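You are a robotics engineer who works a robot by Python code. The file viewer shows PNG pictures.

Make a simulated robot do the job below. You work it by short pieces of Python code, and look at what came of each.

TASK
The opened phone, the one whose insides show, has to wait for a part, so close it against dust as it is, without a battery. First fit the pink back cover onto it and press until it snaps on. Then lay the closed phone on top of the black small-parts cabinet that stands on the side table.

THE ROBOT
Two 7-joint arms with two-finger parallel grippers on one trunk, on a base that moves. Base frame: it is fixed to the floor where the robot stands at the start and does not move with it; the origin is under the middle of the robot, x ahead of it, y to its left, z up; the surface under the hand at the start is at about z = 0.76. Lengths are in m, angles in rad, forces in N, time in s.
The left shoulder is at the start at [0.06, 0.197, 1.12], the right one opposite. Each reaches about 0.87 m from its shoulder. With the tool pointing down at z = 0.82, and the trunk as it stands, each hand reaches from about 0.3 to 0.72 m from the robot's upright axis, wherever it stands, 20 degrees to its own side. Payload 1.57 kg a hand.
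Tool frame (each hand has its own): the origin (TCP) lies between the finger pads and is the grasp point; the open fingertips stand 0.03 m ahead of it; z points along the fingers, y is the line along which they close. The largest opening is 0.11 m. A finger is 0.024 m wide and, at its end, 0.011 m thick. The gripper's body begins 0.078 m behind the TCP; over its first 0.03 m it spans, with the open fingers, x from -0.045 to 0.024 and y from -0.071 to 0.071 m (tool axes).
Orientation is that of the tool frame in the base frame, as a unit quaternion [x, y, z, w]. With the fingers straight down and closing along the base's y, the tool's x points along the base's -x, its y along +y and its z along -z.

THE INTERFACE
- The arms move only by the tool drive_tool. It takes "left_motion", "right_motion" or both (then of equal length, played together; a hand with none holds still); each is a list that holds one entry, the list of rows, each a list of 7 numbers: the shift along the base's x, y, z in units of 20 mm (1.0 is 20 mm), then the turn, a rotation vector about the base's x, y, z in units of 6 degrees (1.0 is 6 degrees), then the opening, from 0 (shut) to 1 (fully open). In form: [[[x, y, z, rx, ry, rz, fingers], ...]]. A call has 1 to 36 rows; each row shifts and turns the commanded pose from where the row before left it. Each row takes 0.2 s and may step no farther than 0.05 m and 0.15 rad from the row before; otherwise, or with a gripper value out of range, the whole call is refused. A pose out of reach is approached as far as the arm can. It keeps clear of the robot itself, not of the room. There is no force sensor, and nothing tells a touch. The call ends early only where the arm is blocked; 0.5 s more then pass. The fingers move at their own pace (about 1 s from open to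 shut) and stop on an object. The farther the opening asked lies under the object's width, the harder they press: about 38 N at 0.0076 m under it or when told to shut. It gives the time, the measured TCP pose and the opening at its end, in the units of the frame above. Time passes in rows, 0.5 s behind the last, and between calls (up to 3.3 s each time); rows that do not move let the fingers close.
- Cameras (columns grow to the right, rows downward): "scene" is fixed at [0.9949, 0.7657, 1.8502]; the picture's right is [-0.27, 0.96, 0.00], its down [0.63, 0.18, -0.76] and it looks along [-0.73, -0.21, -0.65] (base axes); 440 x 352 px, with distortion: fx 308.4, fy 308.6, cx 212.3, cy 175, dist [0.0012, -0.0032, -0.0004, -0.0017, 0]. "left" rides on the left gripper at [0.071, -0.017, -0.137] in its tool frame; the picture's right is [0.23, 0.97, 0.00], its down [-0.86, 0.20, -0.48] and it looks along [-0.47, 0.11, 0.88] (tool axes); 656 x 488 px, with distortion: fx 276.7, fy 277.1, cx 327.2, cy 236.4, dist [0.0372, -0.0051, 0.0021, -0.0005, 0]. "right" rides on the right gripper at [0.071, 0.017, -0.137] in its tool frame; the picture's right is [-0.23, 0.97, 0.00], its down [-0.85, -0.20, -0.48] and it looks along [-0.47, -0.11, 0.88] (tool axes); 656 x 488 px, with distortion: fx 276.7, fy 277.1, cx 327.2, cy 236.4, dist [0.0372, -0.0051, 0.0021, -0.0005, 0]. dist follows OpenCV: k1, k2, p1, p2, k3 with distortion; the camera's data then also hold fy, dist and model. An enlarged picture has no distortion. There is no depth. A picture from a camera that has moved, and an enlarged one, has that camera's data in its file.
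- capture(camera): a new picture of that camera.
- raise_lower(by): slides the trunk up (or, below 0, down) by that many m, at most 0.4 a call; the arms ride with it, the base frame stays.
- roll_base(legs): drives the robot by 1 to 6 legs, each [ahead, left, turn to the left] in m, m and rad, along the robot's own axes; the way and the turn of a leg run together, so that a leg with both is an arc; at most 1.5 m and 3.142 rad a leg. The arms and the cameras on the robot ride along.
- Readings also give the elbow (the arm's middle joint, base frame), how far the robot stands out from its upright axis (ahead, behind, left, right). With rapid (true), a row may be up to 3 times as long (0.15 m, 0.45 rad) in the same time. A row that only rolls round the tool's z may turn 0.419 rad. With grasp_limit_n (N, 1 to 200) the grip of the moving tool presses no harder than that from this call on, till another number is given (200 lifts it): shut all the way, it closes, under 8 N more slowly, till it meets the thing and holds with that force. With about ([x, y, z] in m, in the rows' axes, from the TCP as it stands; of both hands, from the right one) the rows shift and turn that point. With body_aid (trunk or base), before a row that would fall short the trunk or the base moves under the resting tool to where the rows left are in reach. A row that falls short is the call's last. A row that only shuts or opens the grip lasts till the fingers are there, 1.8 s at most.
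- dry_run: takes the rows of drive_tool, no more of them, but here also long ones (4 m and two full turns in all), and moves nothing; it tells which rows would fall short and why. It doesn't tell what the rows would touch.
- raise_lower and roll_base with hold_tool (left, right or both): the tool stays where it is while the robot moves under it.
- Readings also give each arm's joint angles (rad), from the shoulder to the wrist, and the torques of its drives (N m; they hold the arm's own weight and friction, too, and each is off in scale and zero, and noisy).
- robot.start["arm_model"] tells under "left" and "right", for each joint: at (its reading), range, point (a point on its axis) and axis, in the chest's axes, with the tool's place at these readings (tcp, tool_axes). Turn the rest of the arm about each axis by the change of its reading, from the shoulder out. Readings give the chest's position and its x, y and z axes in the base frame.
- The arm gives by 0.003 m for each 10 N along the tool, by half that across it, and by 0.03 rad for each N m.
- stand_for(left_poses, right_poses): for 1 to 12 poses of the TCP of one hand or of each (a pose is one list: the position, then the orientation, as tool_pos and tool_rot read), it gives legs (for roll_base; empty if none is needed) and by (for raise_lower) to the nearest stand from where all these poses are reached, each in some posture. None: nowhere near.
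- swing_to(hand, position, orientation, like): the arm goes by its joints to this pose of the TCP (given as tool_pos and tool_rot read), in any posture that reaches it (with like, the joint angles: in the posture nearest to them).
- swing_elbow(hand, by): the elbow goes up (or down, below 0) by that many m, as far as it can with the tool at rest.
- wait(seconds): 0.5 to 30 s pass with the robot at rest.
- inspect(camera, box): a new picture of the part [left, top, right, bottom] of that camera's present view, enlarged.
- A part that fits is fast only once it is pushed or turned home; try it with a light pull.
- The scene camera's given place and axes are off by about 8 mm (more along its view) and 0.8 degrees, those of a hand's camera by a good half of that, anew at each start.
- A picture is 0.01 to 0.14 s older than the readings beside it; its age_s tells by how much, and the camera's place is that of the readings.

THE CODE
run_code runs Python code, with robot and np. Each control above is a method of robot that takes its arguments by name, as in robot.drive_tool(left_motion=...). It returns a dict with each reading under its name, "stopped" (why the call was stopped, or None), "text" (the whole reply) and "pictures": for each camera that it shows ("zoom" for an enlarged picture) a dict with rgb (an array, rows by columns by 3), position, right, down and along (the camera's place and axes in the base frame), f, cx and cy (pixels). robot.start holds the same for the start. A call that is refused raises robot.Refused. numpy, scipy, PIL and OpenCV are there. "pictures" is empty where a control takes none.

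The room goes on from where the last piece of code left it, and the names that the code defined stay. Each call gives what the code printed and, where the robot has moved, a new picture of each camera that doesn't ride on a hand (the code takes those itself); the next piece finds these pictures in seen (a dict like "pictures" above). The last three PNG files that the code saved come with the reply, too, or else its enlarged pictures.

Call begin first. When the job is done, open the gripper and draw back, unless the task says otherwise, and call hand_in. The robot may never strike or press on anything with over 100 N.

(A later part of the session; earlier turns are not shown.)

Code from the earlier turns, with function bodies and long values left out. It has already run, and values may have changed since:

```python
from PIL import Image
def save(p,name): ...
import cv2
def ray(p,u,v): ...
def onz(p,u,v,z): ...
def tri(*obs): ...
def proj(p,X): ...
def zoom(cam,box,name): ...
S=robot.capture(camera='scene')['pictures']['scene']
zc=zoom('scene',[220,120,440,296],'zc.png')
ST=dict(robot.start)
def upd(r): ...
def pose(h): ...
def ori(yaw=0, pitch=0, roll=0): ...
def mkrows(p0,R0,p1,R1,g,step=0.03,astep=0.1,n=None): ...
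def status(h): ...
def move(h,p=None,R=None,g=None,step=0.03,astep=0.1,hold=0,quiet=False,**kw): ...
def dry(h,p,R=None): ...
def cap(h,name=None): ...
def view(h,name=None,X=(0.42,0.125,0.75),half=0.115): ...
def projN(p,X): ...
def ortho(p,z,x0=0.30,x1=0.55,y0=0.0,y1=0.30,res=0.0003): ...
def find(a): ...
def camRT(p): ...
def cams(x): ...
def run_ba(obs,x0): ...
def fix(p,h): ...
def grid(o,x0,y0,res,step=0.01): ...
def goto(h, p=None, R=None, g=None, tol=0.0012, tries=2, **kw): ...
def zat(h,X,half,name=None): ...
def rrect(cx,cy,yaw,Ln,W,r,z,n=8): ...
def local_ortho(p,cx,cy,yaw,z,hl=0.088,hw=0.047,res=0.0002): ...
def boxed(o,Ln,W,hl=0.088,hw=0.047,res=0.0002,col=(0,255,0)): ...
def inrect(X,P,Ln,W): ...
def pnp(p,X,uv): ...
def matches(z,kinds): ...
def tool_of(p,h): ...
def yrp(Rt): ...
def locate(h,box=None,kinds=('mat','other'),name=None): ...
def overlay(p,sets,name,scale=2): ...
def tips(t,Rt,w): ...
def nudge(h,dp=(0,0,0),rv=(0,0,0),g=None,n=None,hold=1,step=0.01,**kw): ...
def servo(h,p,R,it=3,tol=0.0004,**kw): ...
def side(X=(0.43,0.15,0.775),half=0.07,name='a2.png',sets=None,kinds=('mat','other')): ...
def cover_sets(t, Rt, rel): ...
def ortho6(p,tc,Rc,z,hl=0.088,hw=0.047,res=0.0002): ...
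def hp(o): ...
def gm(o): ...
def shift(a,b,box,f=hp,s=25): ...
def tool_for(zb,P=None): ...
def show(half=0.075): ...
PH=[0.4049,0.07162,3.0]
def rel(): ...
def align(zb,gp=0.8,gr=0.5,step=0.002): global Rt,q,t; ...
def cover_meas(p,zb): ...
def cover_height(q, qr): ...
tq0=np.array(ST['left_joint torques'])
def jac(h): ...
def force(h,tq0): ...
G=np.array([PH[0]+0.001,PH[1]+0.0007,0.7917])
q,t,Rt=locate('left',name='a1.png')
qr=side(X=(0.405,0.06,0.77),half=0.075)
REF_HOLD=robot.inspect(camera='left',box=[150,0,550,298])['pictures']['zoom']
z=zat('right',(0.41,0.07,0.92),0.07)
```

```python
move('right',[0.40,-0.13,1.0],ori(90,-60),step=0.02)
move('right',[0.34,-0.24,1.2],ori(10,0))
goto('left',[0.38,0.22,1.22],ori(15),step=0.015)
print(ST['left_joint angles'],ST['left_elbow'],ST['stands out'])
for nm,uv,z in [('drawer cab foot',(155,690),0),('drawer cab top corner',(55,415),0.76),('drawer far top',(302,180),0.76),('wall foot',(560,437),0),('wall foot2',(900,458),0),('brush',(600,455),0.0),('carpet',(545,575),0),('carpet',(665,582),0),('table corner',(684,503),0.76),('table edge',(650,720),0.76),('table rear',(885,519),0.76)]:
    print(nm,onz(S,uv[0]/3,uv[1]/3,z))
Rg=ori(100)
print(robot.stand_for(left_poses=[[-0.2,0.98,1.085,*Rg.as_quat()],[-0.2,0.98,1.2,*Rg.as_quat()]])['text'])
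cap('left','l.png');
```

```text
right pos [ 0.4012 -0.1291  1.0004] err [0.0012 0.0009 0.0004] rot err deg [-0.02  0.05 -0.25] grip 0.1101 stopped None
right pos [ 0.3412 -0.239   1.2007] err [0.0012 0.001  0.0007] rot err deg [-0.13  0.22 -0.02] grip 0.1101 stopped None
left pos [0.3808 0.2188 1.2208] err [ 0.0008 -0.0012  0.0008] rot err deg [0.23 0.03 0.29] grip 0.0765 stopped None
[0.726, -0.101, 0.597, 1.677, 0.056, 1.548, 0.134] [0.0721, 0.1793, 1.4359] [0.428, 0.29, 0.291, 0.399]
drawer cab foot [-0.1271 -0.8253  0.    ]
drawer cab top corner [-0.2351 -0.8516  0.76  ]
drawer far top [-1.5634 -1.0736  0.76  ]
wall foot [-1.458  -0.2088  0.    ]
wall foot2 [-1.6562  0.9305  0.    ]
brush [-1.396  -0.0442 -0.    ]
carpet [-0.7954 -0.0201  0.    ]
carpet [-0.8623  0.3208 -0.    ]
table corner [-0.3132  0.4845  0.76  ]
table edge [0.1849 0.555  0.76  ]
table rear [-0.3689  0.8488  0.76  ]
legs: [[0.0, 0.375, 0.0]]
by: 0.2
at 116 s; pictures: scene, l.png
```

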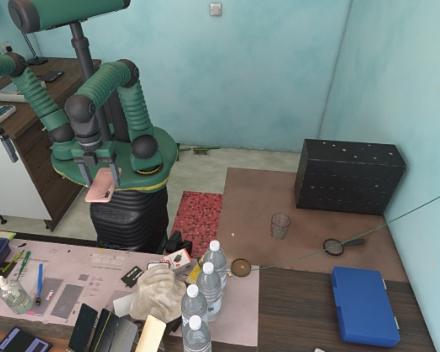

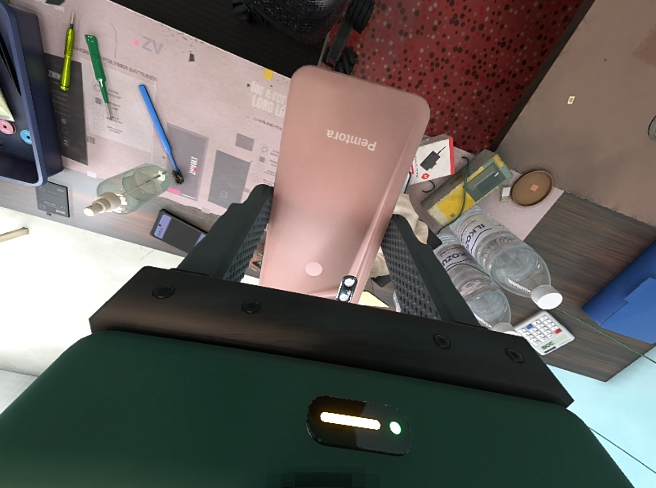

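```python
r=upd(robot.raise_lower(by=0.2)); CMD={h:pose(h) for h in('left','right')}; print(r['stopped'],pose('left')[0])
dry('left',[0.25,0.52,1.42],ori(60))
move('left',[0.27,0.50,1.42],ori(55),step=0.02,astep=0.06,hold=1)
A1=fix(cap('left','c1.png'),'left')
move('left',[0.0,0.62,1.42],ori(100),step=0.02,astep=0.06,hold=1)
A2=fix(cap('left','c2.png'),'left')
print(ST['left_joint angles'],ST['left_elbow'],ST['stands out'],ST['left_grip_width'])
```

```text
None [0.3812 0.2205 1.4198]
every row is in reach
left pos [0.2704 0.4995 1.4198] err [ 0.0004 -0.0005 -0.0002] rot err deg [ 0.1   0.31 -0.08] grip 0.0765 stopped None
left pos [-0.0004  0.6184  1.421 ] err [-0.0004 -0.0016  0.001 ] rot err deg [-0.09  0.07  0.14] grip 0.0765 stopped None
[1.581, 0.276, -0.176, 1.244, 0.049, 1.625, -0.002] [0.0514, 0.3116, 1.6114] [0.387, 0.291, 0.666, 0.395] 0.0765
at 128 s; pictures: scene, c1.png, c2.png
```

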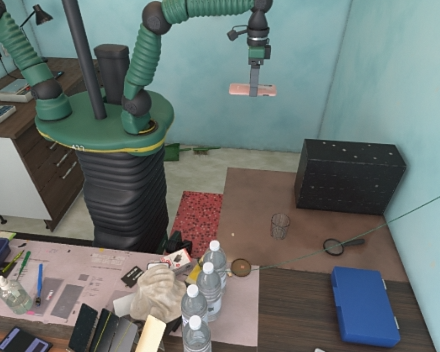

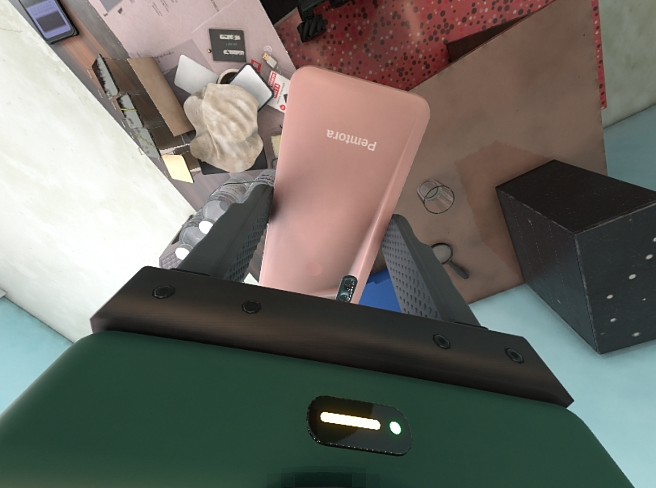

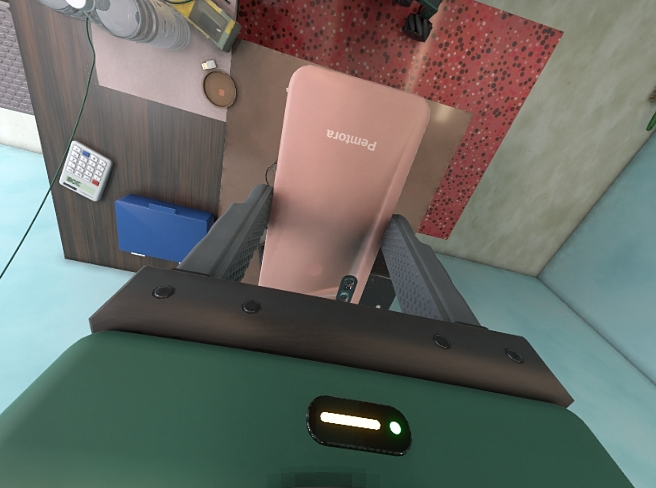

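```python
move('left',[-0.05,0.66,1.42],ori(62),step=0.02,astep=0.06,hold=1)
A3=fix(cap('left','c3.png'),'left')
move('left',[-0.28,0.55,1.42],ori(140),step=0.02,astep=0.06,hold=1)
A4=fix(cap('left','c4.png'),'left')
print(ST['left_joint angles'],ST['left_elbow'],ST['stands out'],ST['left_grip_width'])
```

```text
left pos [-0.0517  0.66    1.4182] err [-0.0017  0.     -0.0018] rot err deg [-0.57  0.06  0.26] grip 0.0765 stopped None
left pos [-0.2792  0.5497  1.421 ] err [ 0.0008 -0.0003  0.001 ] rot err deg [-0.12 -0.32 -0.35] grip 0.0765 stopped None
[2.122, 0.574, -0.456, 0.827, 0.246, 1.785, -0.023] [-0.0544, 0.3544, 1.569] [0.386, 0.334, 0.608, 0.395] 0.0765
at 136 s; pictures: scene, c3.png, c4.png
```

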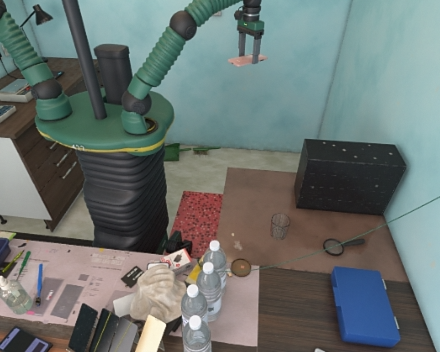

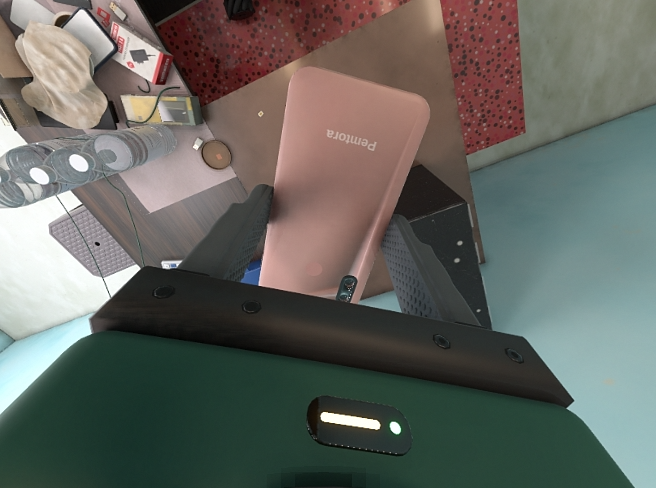

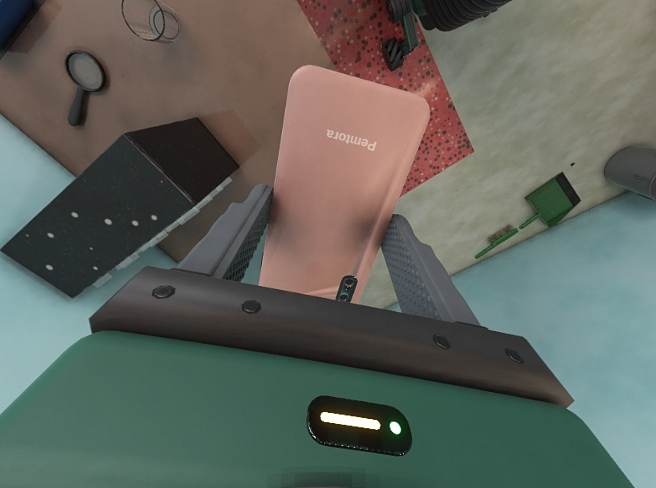

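```python
print('near+x',tri((A4,124,133),(A1,575,235)),tri((A4,124,133),(A1,575,235),(S,308.3,161)))
print('far+x',tri((A4,0,251),(A1,601,353)))
print('near-x',tri((A4,194,205),(A3,466,202)),tri((A4,194,205),(A3,466,202),(S,306.3,139.7)))
print('far-x',tri((A4,73,297),(S,395.3,144.7)))
print('table corner',tri((A2,471,112),(A3,440,0),(S,228,167.7)))
print('bottom near+x',tri((A4,196,117),(A1,554,160)))
for nm,p,uv,z in [('dustpan',A4,(580,200),0),('dustpan',A4,(563,171),0),('dustpan',A4,(526,198),0),('brush',A4,(476,257),0),('bin',A4,(605,165),0),('wallfoot',A4,(590,207),0),('wallfoot',A4,(460,270),0),('room corner',A2,(537,277),0),('leftwall',A2,(440,253),0),('leftwall',A3,(470,170),0),('leftwall',A3,(650,106),0),('carpet',A2,(563,31),0),('carpet',A2,(447,239),0),('wheel',A4,(390,68),0.03),('table far',A3,(485,262),0.76),('table edge',A2,(240,42),0.76)]:
    print(nm,onz(p,*uv,z))
z=zoom('left',[0,100,280,310],'a1.png')
z=zoom('left',[400,0,656,280],'a2.png')
```

```text
near+x (array([-0.1176,  0.8601,  1.0562]), [0.0027, 0.0027]) (array([-0.1191,  0.8723,  1.0414]), [0.006, 0.0079, 0.0053])
far+x (array([-0.1758,  1.2509,  1.0578]), [0.0011, 0.0011])
near-x (array([-0.2736,  0.8406,  1.0548]), [0.0003, 0.0003]) (array([-0.2793,  0.8545,  1.036 ]), [0.004, 0.0046, 0.0058])
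far-x (array([-0.3308,  1.2458,  1.0463]), [0.0041, 0.0041])
table corner (array([-0.3559,  0.4721,  0.7222]), [0.0156, 0.0123, 0.0034])
bottom near+x (array([-0.1442,  0.7532,  0.9664]), [0.0167, 0.0167])
dustpan [-1.4063 -0.5157  0.    ]
dustpan [-1.1807 -0.4492  0.    ]
dustpan [-1.2542 -0.248   0.    ]
brush [-1.5333  0.1022  0.    ]
bin [-1.2475 -0.6476 -0.    ]
wallfoot [-1.4792 -0.562   0.    ]
wallfoot [-1.5892  0.2214 -0.    ]
room corner [-1.721   1.0454  0.    ]
leftwall [-1.0224  1.1462  0.    ]
leftwall [-0.7275  1.1798  0.    ]
leftwall [-1.5645  1.0783  0.    ]
carpet [-0.8438 -0.0446  0.    ]
carpet [-1.0029  1.0403  0.    ]
wheel [-0.2769  0.2246  0.03  ]
table far [-0.4481  1.2251  0.76  ]
table edge [0.2585 0.5543 0.76  ]
at 136 s; pictures: a1.png, a2.png
```

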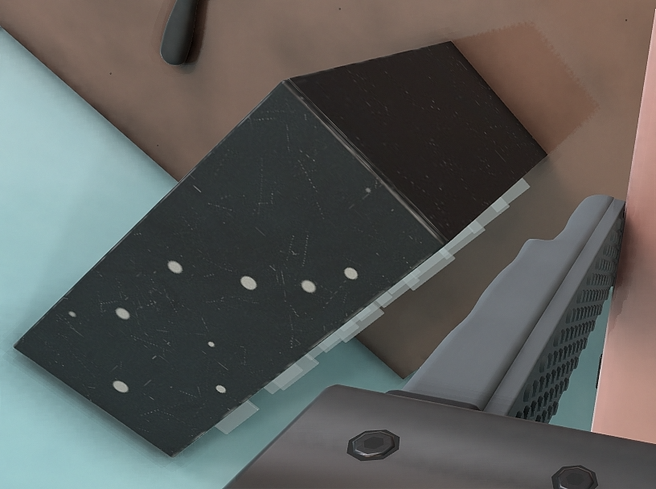

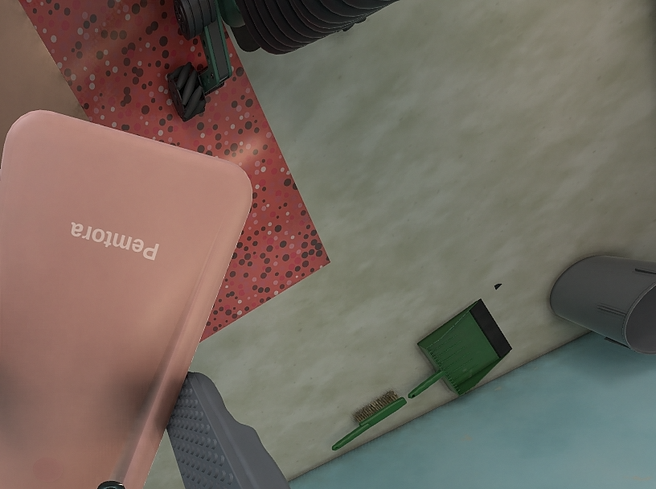

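```python
move('left',[0.05,0.55,1.42],ori(100),step=0.025,astep=0.07)
goto('left',[0.33,0.33,1.42],ori(80),step=0.025,astep=0.07)
print(ST['left_joint angles'],ST['left_elbow'],ST['stands out'],ST['robot x, y, heading'])
def held():
    z=robot.inspect(camera='left',box=[150,0,550,298])['pictures']['zoom']
    s=shift(REF_HOLD['rgb'],z['rgb'],(200,252,285,380),s=20); print('logo shift in hand px',(s[:2]/0.2).round(1),s[2].round(2),'grip',ST['left_grip_width'])
held()
th=np.radians(8.3); U_=np.array([np.cos(th),np.sin(th)]); V_=np.array([-np.sin(th),np.cos(th)])
def room(): 
    x,y,hd=ST['robot x, y, heading']; print('room u,v,head',np.array([x,y])@U_,np.array([x,y])@V_,np.degrees(hd-th))
r=upd(robot.roll_base(legs=[[-0.25,-0.036,0.0],[0,0,float(th)]])); print(r['stopped']); room()
r=upd(robot.roll_base(legs=[[-0.45,0,0]])); print(r['stopped']); room()
CMD={h:pose(h) for h in('left','right')}
held(); cap('left','l.png'); cap('right','r.png');
```

```text
left pos [0.0503 0.5495 1.4217] err [ 0.0003 -0.0005  0.0017] rot err deg [ 0.07  0.09 -0.02] grip 0.0765 stopped None
left pos [0.3305 0.3299 1.421 ] err [ 0.0005 -0.0001  0.001 ] rot err deg [ 0.15 -0.18 -0.14] grip 0.0765 stopped None
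[1.016, -0.171, 0.469, 1.744, 0.077, 1.545, 0.84] [0.0624, 0.1684, 1.6356] [0.389, 0.29, 0.381, 0.397] [-0.0039, 0.0, 0.0]
logo shift in hand px [-0.  -0.1] 0.99 grip 0.0765
None
room u,v,head -0.24869024868570824 0.00010103781767040185 -0.0494077501161467
None
room u,v,head -0.7048915541868427 0.004098394326741098 -0.7369571042731335
logo shift in hand px [-0.  -0.1] 0.98 grip 0.0765
at 153 s; pictures: scene, l.png, r.png
```

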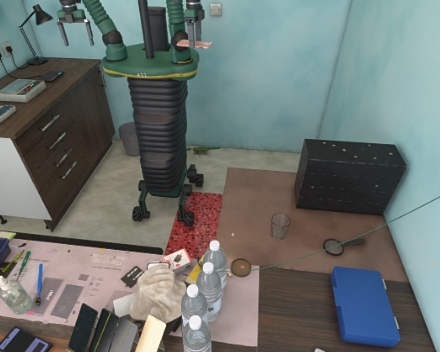

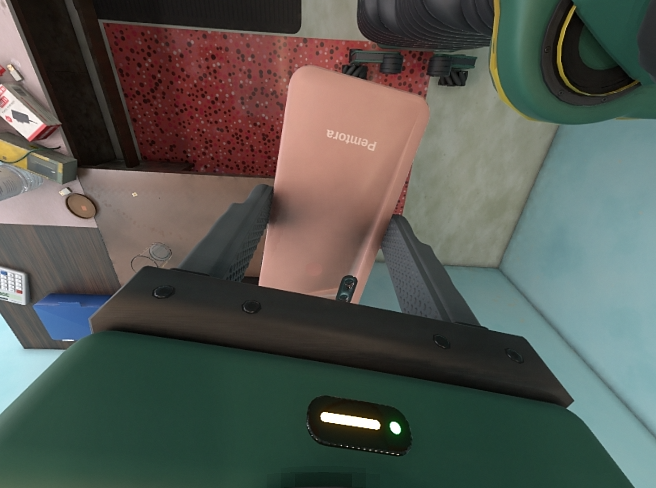

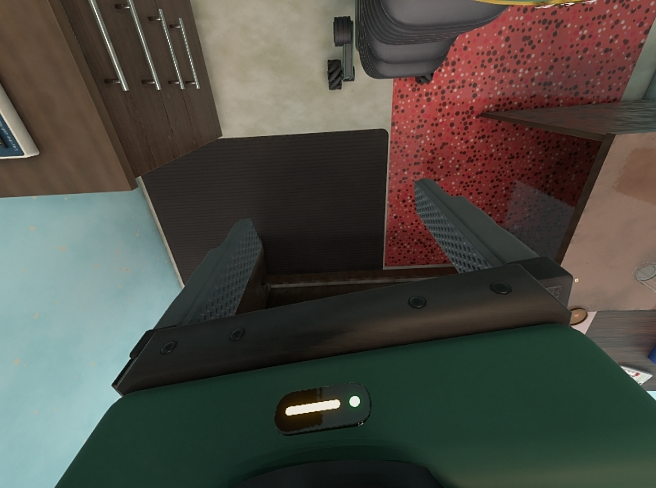

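```python
r=upd(robot.roll_base(legs=[[0,0.40,0.012]])); print(r['stopped']); room()
cap('right','r0.png')
x,y,hd=ST['robot x, y, heading']; u=np.array([x,y])@U_; v=np.array([x,y])@V_
r=upd(robot.roll_base(legs=[[float(-0.69-u),float(0.75-v),float(th-hd)]])); print(r['stopped']); room()
CMD={h:pose(h) for h in('left','right')}
held(); B1=fix(cap('left','l.png'),'left'); B2=fix(cap('right','r.png'),'right')
print(pose('left')[0],yrp(pose('left')[1]),pose('right')[0],yrp(pose('right')[1]),ST['stands out'])
```

```text
None
room u,v,head -0.7043089862939711 0.40087016829088057 0.3516627064754299
None
room u,v,head -0.6953856091830337 0.7536774008427884 0.810028942580089
logo shift in hand px [-0.1 -0.2] 0.98 grip 0.0765
[-0.5209  1.0236  1.421 ] [88.54 -0.08 -0.24] [-0.4233  0.4609  1.4021] [18.89  0.08 -0.45] [0.389, 0.326, 0.382, 0.395]
at 180 s; pictures: scene, r0.png, l.png, r.png
```

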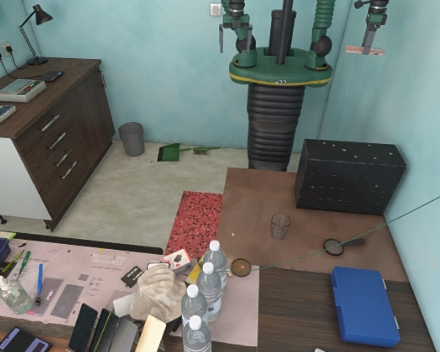

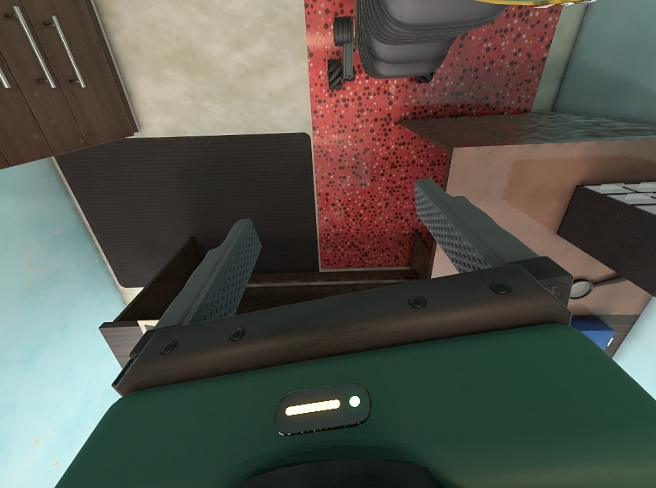

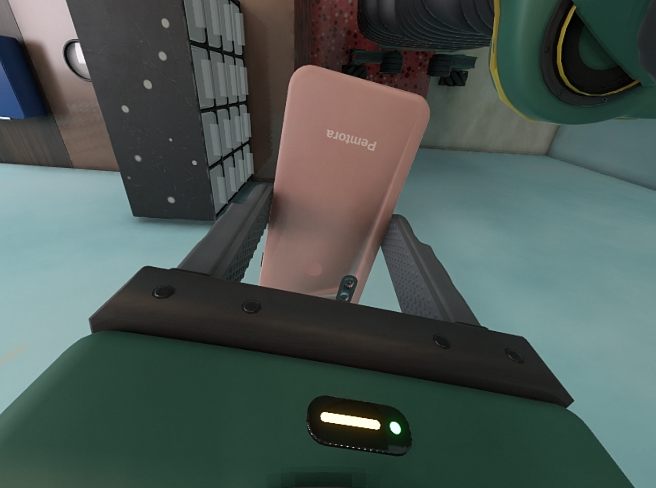

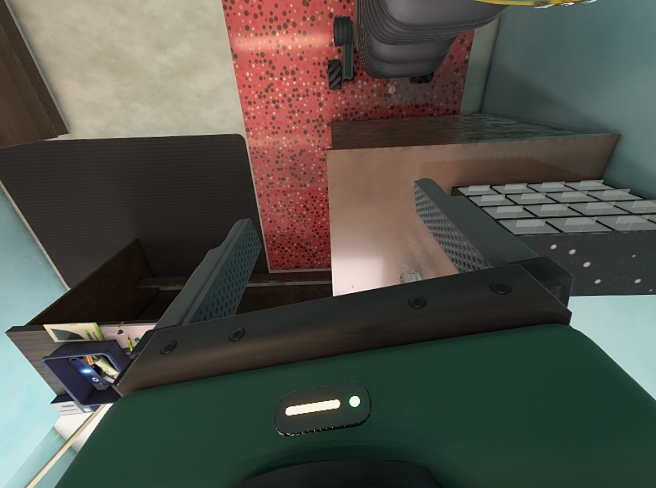

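```python
def uvz(u,v,z): return np.r_[u*U_+v*V_,z]
dry('left',uvz(-0.072,1.04,1.086),ori(98.3))
BV=[]
for i,(p,y) in enumerate([(uvz(-0.26,1.0,1.28),98.3),(uvz(-0.22,1.03,1.20),85),(uvz(-0.10,0.93,1.25),60),(uvz(-0.17,0.90,1.30),90)]):
    move('left',p,ori(y),step=0.02,astep=0.06,hold=2)
    BV.append(fix(cap('left'),'left'))
Image.fromarray(np.vstack([np.hstack([BV[i]['rgb'] for i in (0,1)]),np.hstack([BV[i]['rgb'] for i in (2,3)])])).save('all.png')
held()
```

```text
every row is in reach
left pos [-0.4001  0.9502  1.2806] err [ 0.0015 -0.0018  0.0006] rot err deg [-0.09  0.07 -0.11] grip 0.0765 stopped None
left pos [-0.366   0.9851  1.2009] err [ 0.0004 -0.0024  0.0009] rot err deg [0.08 0.08 0.22] grip 0.0765 stopped None
left pos [-0.2325  0.9038  1.2487] err [ 0.0007 -0.002  -0.0013] rot err deg [0.24 0.27 0.26] grip 0.0765 stopped None
left pos [-0.2982  0.8648  1.3015] err [-0.0001 -0.0012  0.0015] rot err deg [ 0.08  0.08 -0.24] grip 0.0765 stopped None
logo shift in hand px [-0.  -0.2] 0.98 grip 0.0765
at 190 s; pictures: scene, all.png
```

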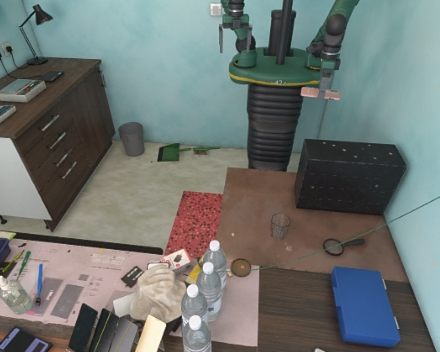

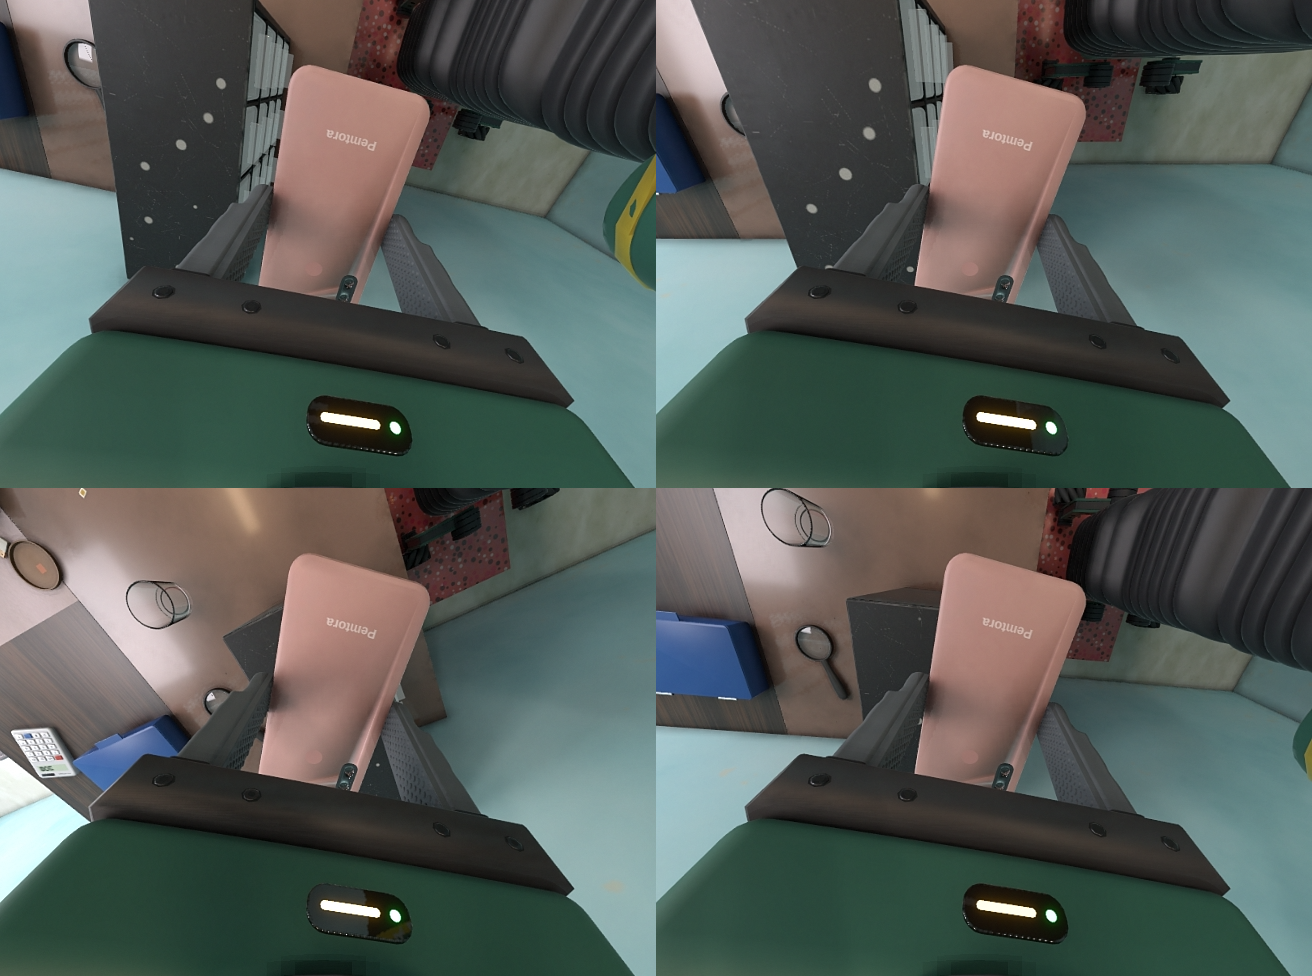

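```python
move('left',uvz(-0.10,1.03,1.24),ori(125),step=0.02,astep=0.06,hold=2)
BV.append(fix(cap('left','l.png'),'left'))
def cen(p,u,v,r=7):
    g=cv2.cvtColor(np.asarray(p['rgb']),cv2.COLOR_RGB2GRAY).astype(float)
    for _ in range(2):
        u,v=int(round(u)),int(round(v)); w=g[v-r:v+r+1,u-r:u+r+1]; w=np.clip(w-(w.min()*0.6+w.max()*0.4),0,None); yy,xx=np.mgrid[-r:r+1,-r:r+1]
        u,v=u+(w*xx).sum()/w.sum(),v+(w*yy).sum()/w.sum()
    return u,v
SP=[]
for a,b,c in zip([(221,83),(208,118),(181,145),(145,166)],[(219,85),(212,133),(190,174),(156,209)],[(166,23),(162,57),(148,85),(126,108)]):
    X,er=tri((BV[0],*cen(BV[0],*a,9)),(BV[1],*cen(BV[1],*b,10)),(B1,*cen(B1,*c))); SP.append(X); print(X,er,X[:2]@U_,X[:2]@V_,projN(BV[4],X))
print(tri((BV[2],224,637-488),(BV[3],847-656,599-488)))
dry('right',uvz(-0.12,0.74,1.17),ori(98.3,-50))
```

```text
left pos [-0.248   1.0026  1.2408] err [-0.0004 -0.0022  0.0008] rot err deg [0.15 0.05 0.23] grip 0.0765 stopped None
[-0.2568  0.9262  1.0561] [0.001, 0.0008, 0.0005] -0.12039821116321531 0.9536143886144062 [389.5226 116.5485]
[-0.2494  0.9679  1.0562] [0.001, 0.0008, 0.0004] -0.1070602441928829 0.9937476073204979 [354.659 138.431]
[-0.2234  1.0117  1.0561] [0.0011, 0.0008, 0.0006] -0.07502735572388423 1.0333043533553443 [309.904  147.3098]
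[-0.1845  1.0559  1.0567] [0.0011, 0.0008, 0.0006] -0.03010574611086318 1.0714747066775854 [257.4831 147.356 ]
(array([-0.1273,  0.8577,  1.0762]), [0.0009, 0.0009])
every row is in reach
at 193 s; pictures: scene, l.png
```

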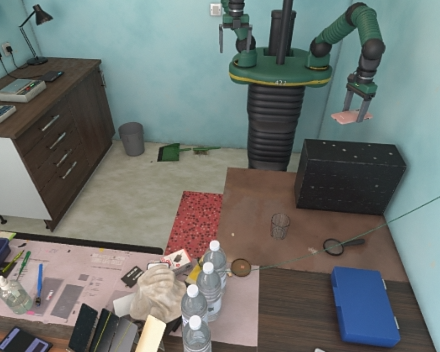

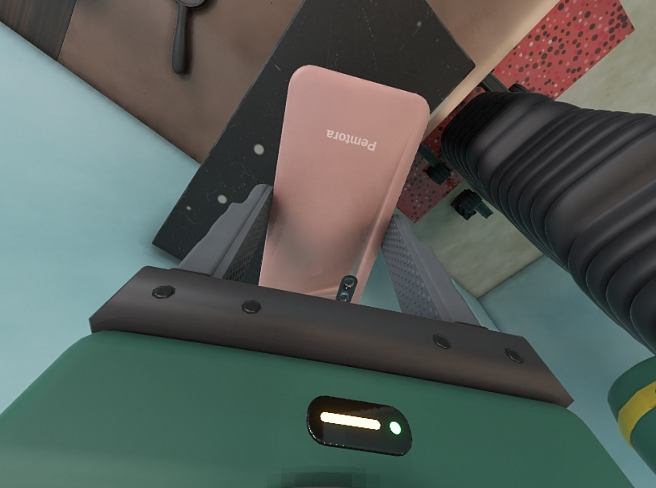

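```python
ZC=1.0562
for p,uv in((BV[4],(476,66)),(BV[4],(152,244)),(B1,(134,216)),(B1,(215,220)),(BV[3],(191,111)),(BV[2],(224,149))):
    X=onz(p,*uv,ZC); print(X,round(X[:2]@U_,4),round(X[:2]@V_,4))
move('right',uvz(-0.20,0.66,1.28),ori(70,-30),step=0.025,astep=0.08)
goto('right',uvz(-0.10,0.76,1.13),ori(98.3,-55),step=0.02,astep=0.08)
goto('left',uvz(-0.073,1.05,ZC+0.03+0.04),ori(98.3),step=0.015,astep=0.06)
print(ST['left_joint angles'],ST['left_elbow'],ST['right_elbow'])
C1=fix(cap('left','l.png'),'left'); C2=fix(cap('right','r.png'),'right')
z=zat('right',uvz(-0.073,1.03,1.07),0.075); Image.fromarray(z['rgb']).rotate(180).resize((1312,978),Image.BICUBIC).save('a3.png')
```

```text
[-0.2758  0.8377  1.0562] -0.152 0.8688
[-0.1758  1.2561  1.0562] 0.0073 1.2683
[-0.1749  1.2542  1.0562] 0.008 1.2663
[-0.3294  1.23    1.0562] -0.1484 1.2646
[-0.1199  0.8614  1.0562] 0.0057 0.8697
[-0.1182  0.8594  1.0562] 0.0071 0.8674
right pos [-0.2941  0.6238  1.2782] err [-0.0009 -0.0004 -0.0018] rot err deg [0.26 0.27 0.27] grip 0.1101 stopped None
right pos [-0.2072  0.738   1.1293] err [ 0.0015  0.0004 -0.0007] rot err deg [ 0.05  0.12 -0.1 ] grip 0.1101 stopped None
left pos [-0.2251  1.0272  1.1264] err [-0.0013 -0.0013  0.0002] rot err deg [ 0.09 -0.07  0.14] grip 0.0765 stopped None
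[0.433, 1.0, 0.532, 1.079, -0.482, 1.173, 1.639] [-0.5223, 0.9874, 1.464] [-0.4176, 0.3429, 1.3116]
at 204 s; pictures: scene, l.png, r.png, a3.png
```

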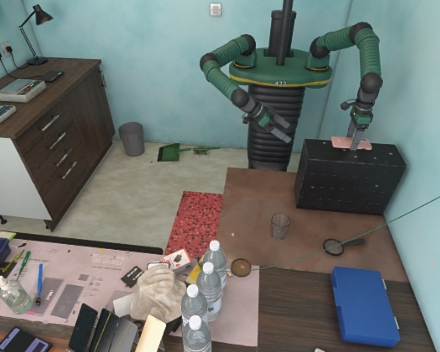

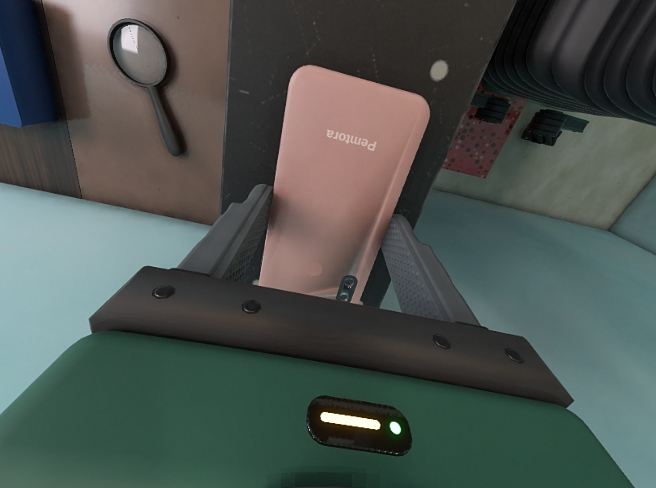

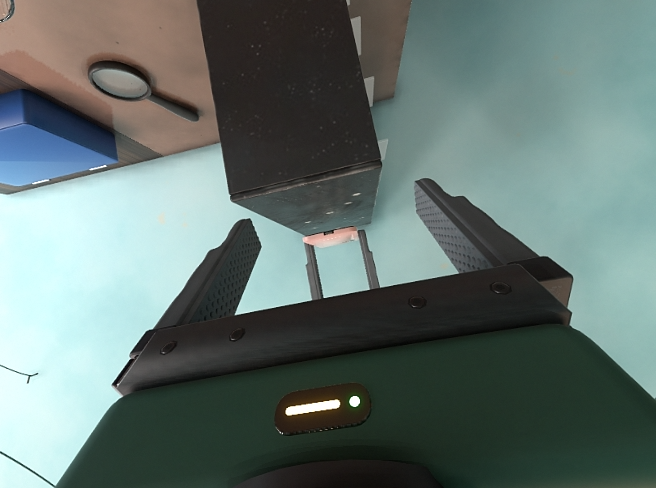

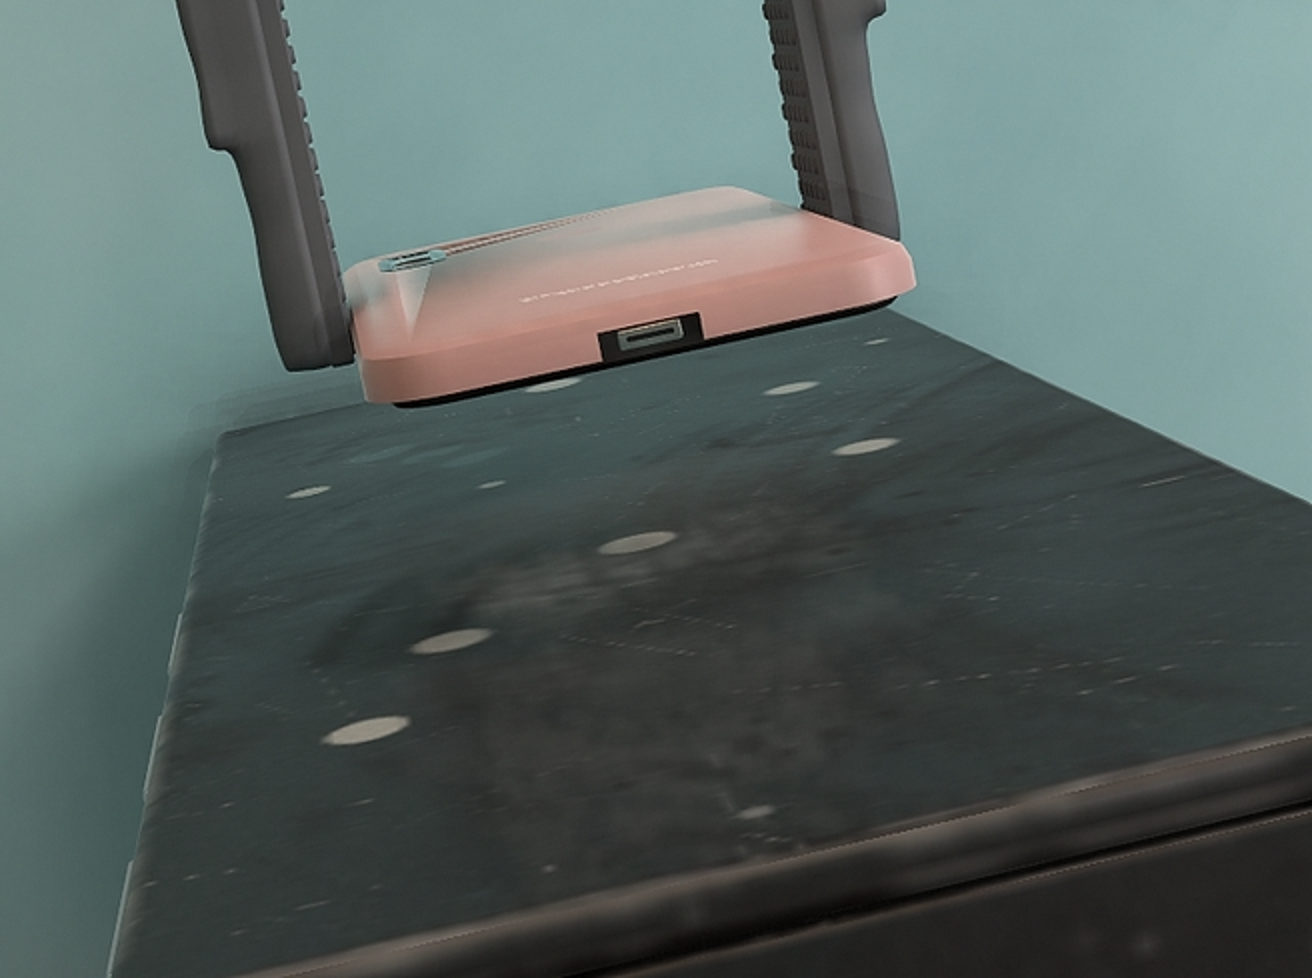

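```python
print(tri((C1,*cen(C1,439,71,13)),(BV[0],*cen(BV[0],221,83,9)),(BV[1],*cen(BV[1],219,85,10))))
nudge('left',(0,0,1.092-pose('left')[0][2]),step=0.006,hold=2); tq0=np.array(ST['left_joint torques']); print(pose('left')[0],yrp(pose('left')[1]))
def spot():
    p=fix(cap('left'),'left'); uv=projN(p,SP[0]); return p,uv
for i in range(4):
    nudge('left',(0,0,-0.0018),step=0.001,hold=1)
    F=force('left',tq0); print(pose('left')[0],F.round(1))
    z=zat('right',uvz(-0.073,1.0,1.06),0.055); Image.fromarray(z['rgb']).rotate(180).save(f'd{i}.png')
    if F[2]>5: break
Image.fromarray(np.vstack([np.asarray(Image.open(f'd{k}.png'))[100:380] for k in range(i+1)])).save('all.png')
held()
```

```text
(array([-0.2578,  0.9263,  1.0596]), [0.0006, 0.0005, 0.0011])
[-0.2253  1.0269  1.0921] [98.44 -0.07 -0.09]
[-0.2254  1.0273  1.0897] [ 0.4 -0.2  0.5]
[-0.2255  1.0272  1.0897] [-0.5  0.2  3.8]
[-0.2254  1.0272  1.0897] [2.1 1.4 7.4]
logo shift in hand px [-0.  -0.2] 0.98 grip 0.0765
at 208 s; pictures: scene, d1.png, d2.png, all.png
```

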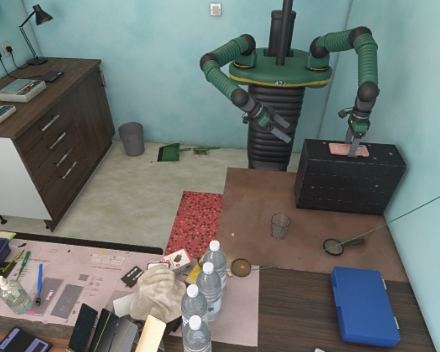

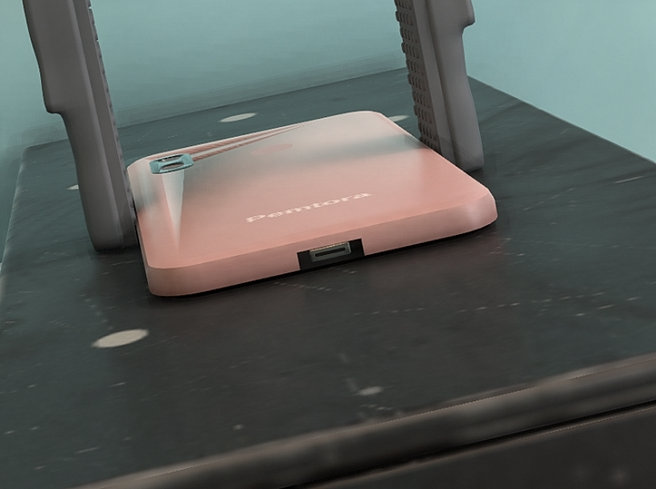

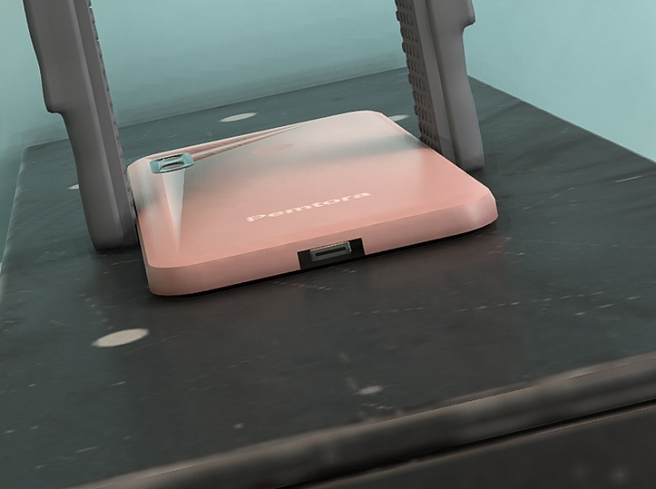

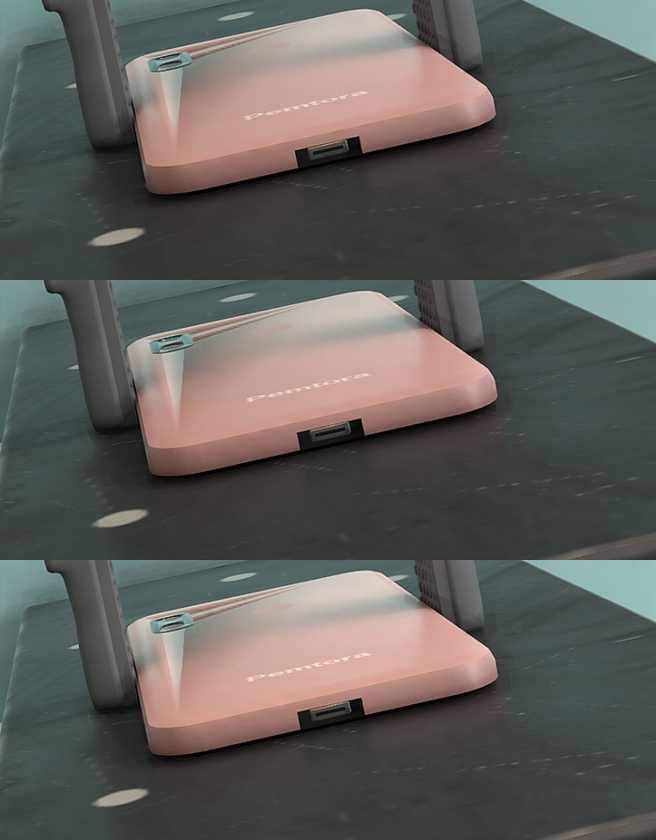

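```python
nudge('left',(0,0,0.0028),step=0.001); print(pose('left')[0],force('left',tq0).round(1))
nudge('left',g=0.098/0.11,n=1,hold=4); print(ST['left_grip_width'])
nudge('left',(0,0,0.03),step=0.006)
nudge('left',(0,0,0.10),g=1.0,step=0.02)
D1=fix(cap('left','l.png'),'left')
z=zat('right',uvz(-0.073,1.0,1.06),0.06); Image.fromarray(z['rgb']).rotate(180).resize((1312,978),Image.BICUBIC).save('a3.png')
```

```text
[-0.2254  1.0271  1.0897] [-0.3 -0.5  2.7]
0.0973
at 213 s; pictures: scene, l.png, a3.png
```

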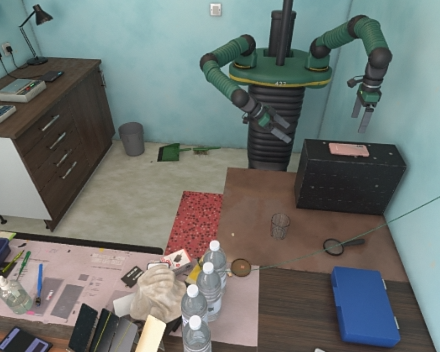

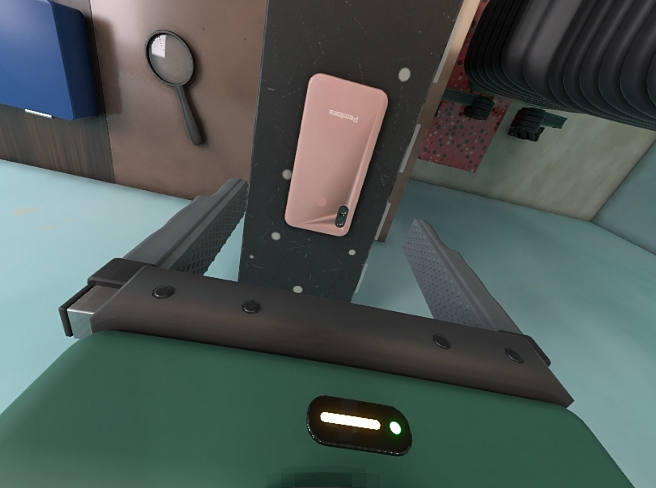

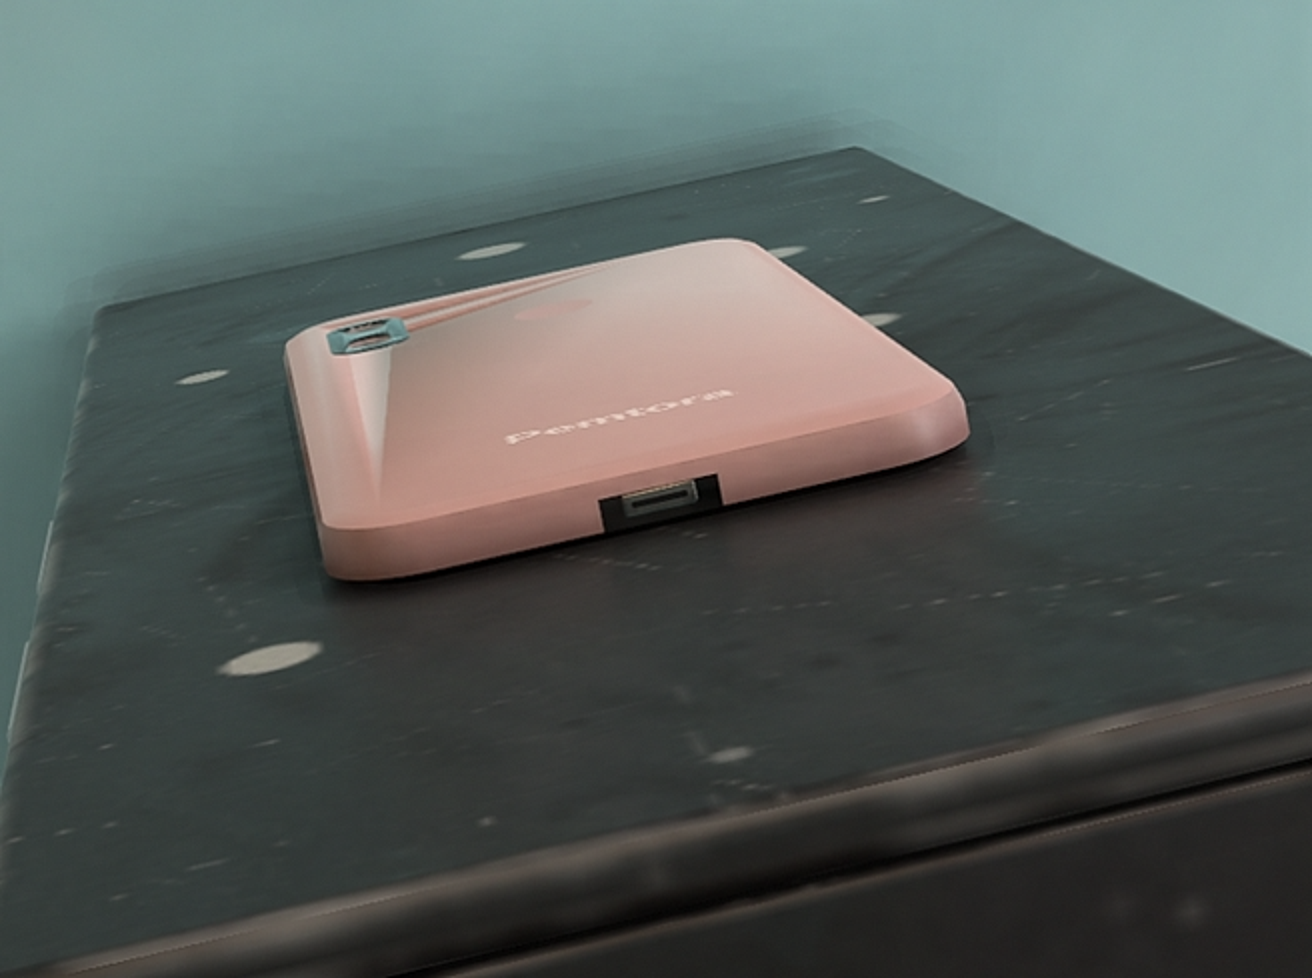

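```python
move('left',uvz(-0.30,1.0,1.38),ori(70),step=0.025,astep=0.07)
move('right',uvz(-0.28,0.55,1.36),ori(30,0),step=0.025,astep=0.08)
upd(robot.wait(seconds=2))
z1=zoom('scene',[0,220,220,352],'e1.png'); z2=zoom('scene',[220,120,440,296],'e2.png')
Image.fromarray(np.vstack([np.hstack([np.asarray(Image.open('z.png'))[:350],z1['rgb'][:350]]),np.hstack([zc['rgb'][:350],z2['rgb'][:350]])])).resize((1760,1400),Image.BICUBIC).save('all.png')
print(pose('left')[0],pose('right')[0],ST['left_grip_width'],ST['right_grip_width'])
```

```text
left pos [-0.4447  0.945   1.3799] err [-0.0035 -0.0012 -0.0001] rot err deg [-0.23  0.12 -0.11] grip 0.1098 stopped None
right pos [-0.3542  0.5034  1.3606] err [ 0.0023 -0.0004  0.0006] rot err deg [-0.06  0.22  0.27] grip 0.1101 stopped None
[-0.4448  0.9455  1.38  ] [-0.3544  0.5035  1.3607] 0.1098 0.1101
at 223 s; pictures: scene, e1.png, e2.png, all.png
```

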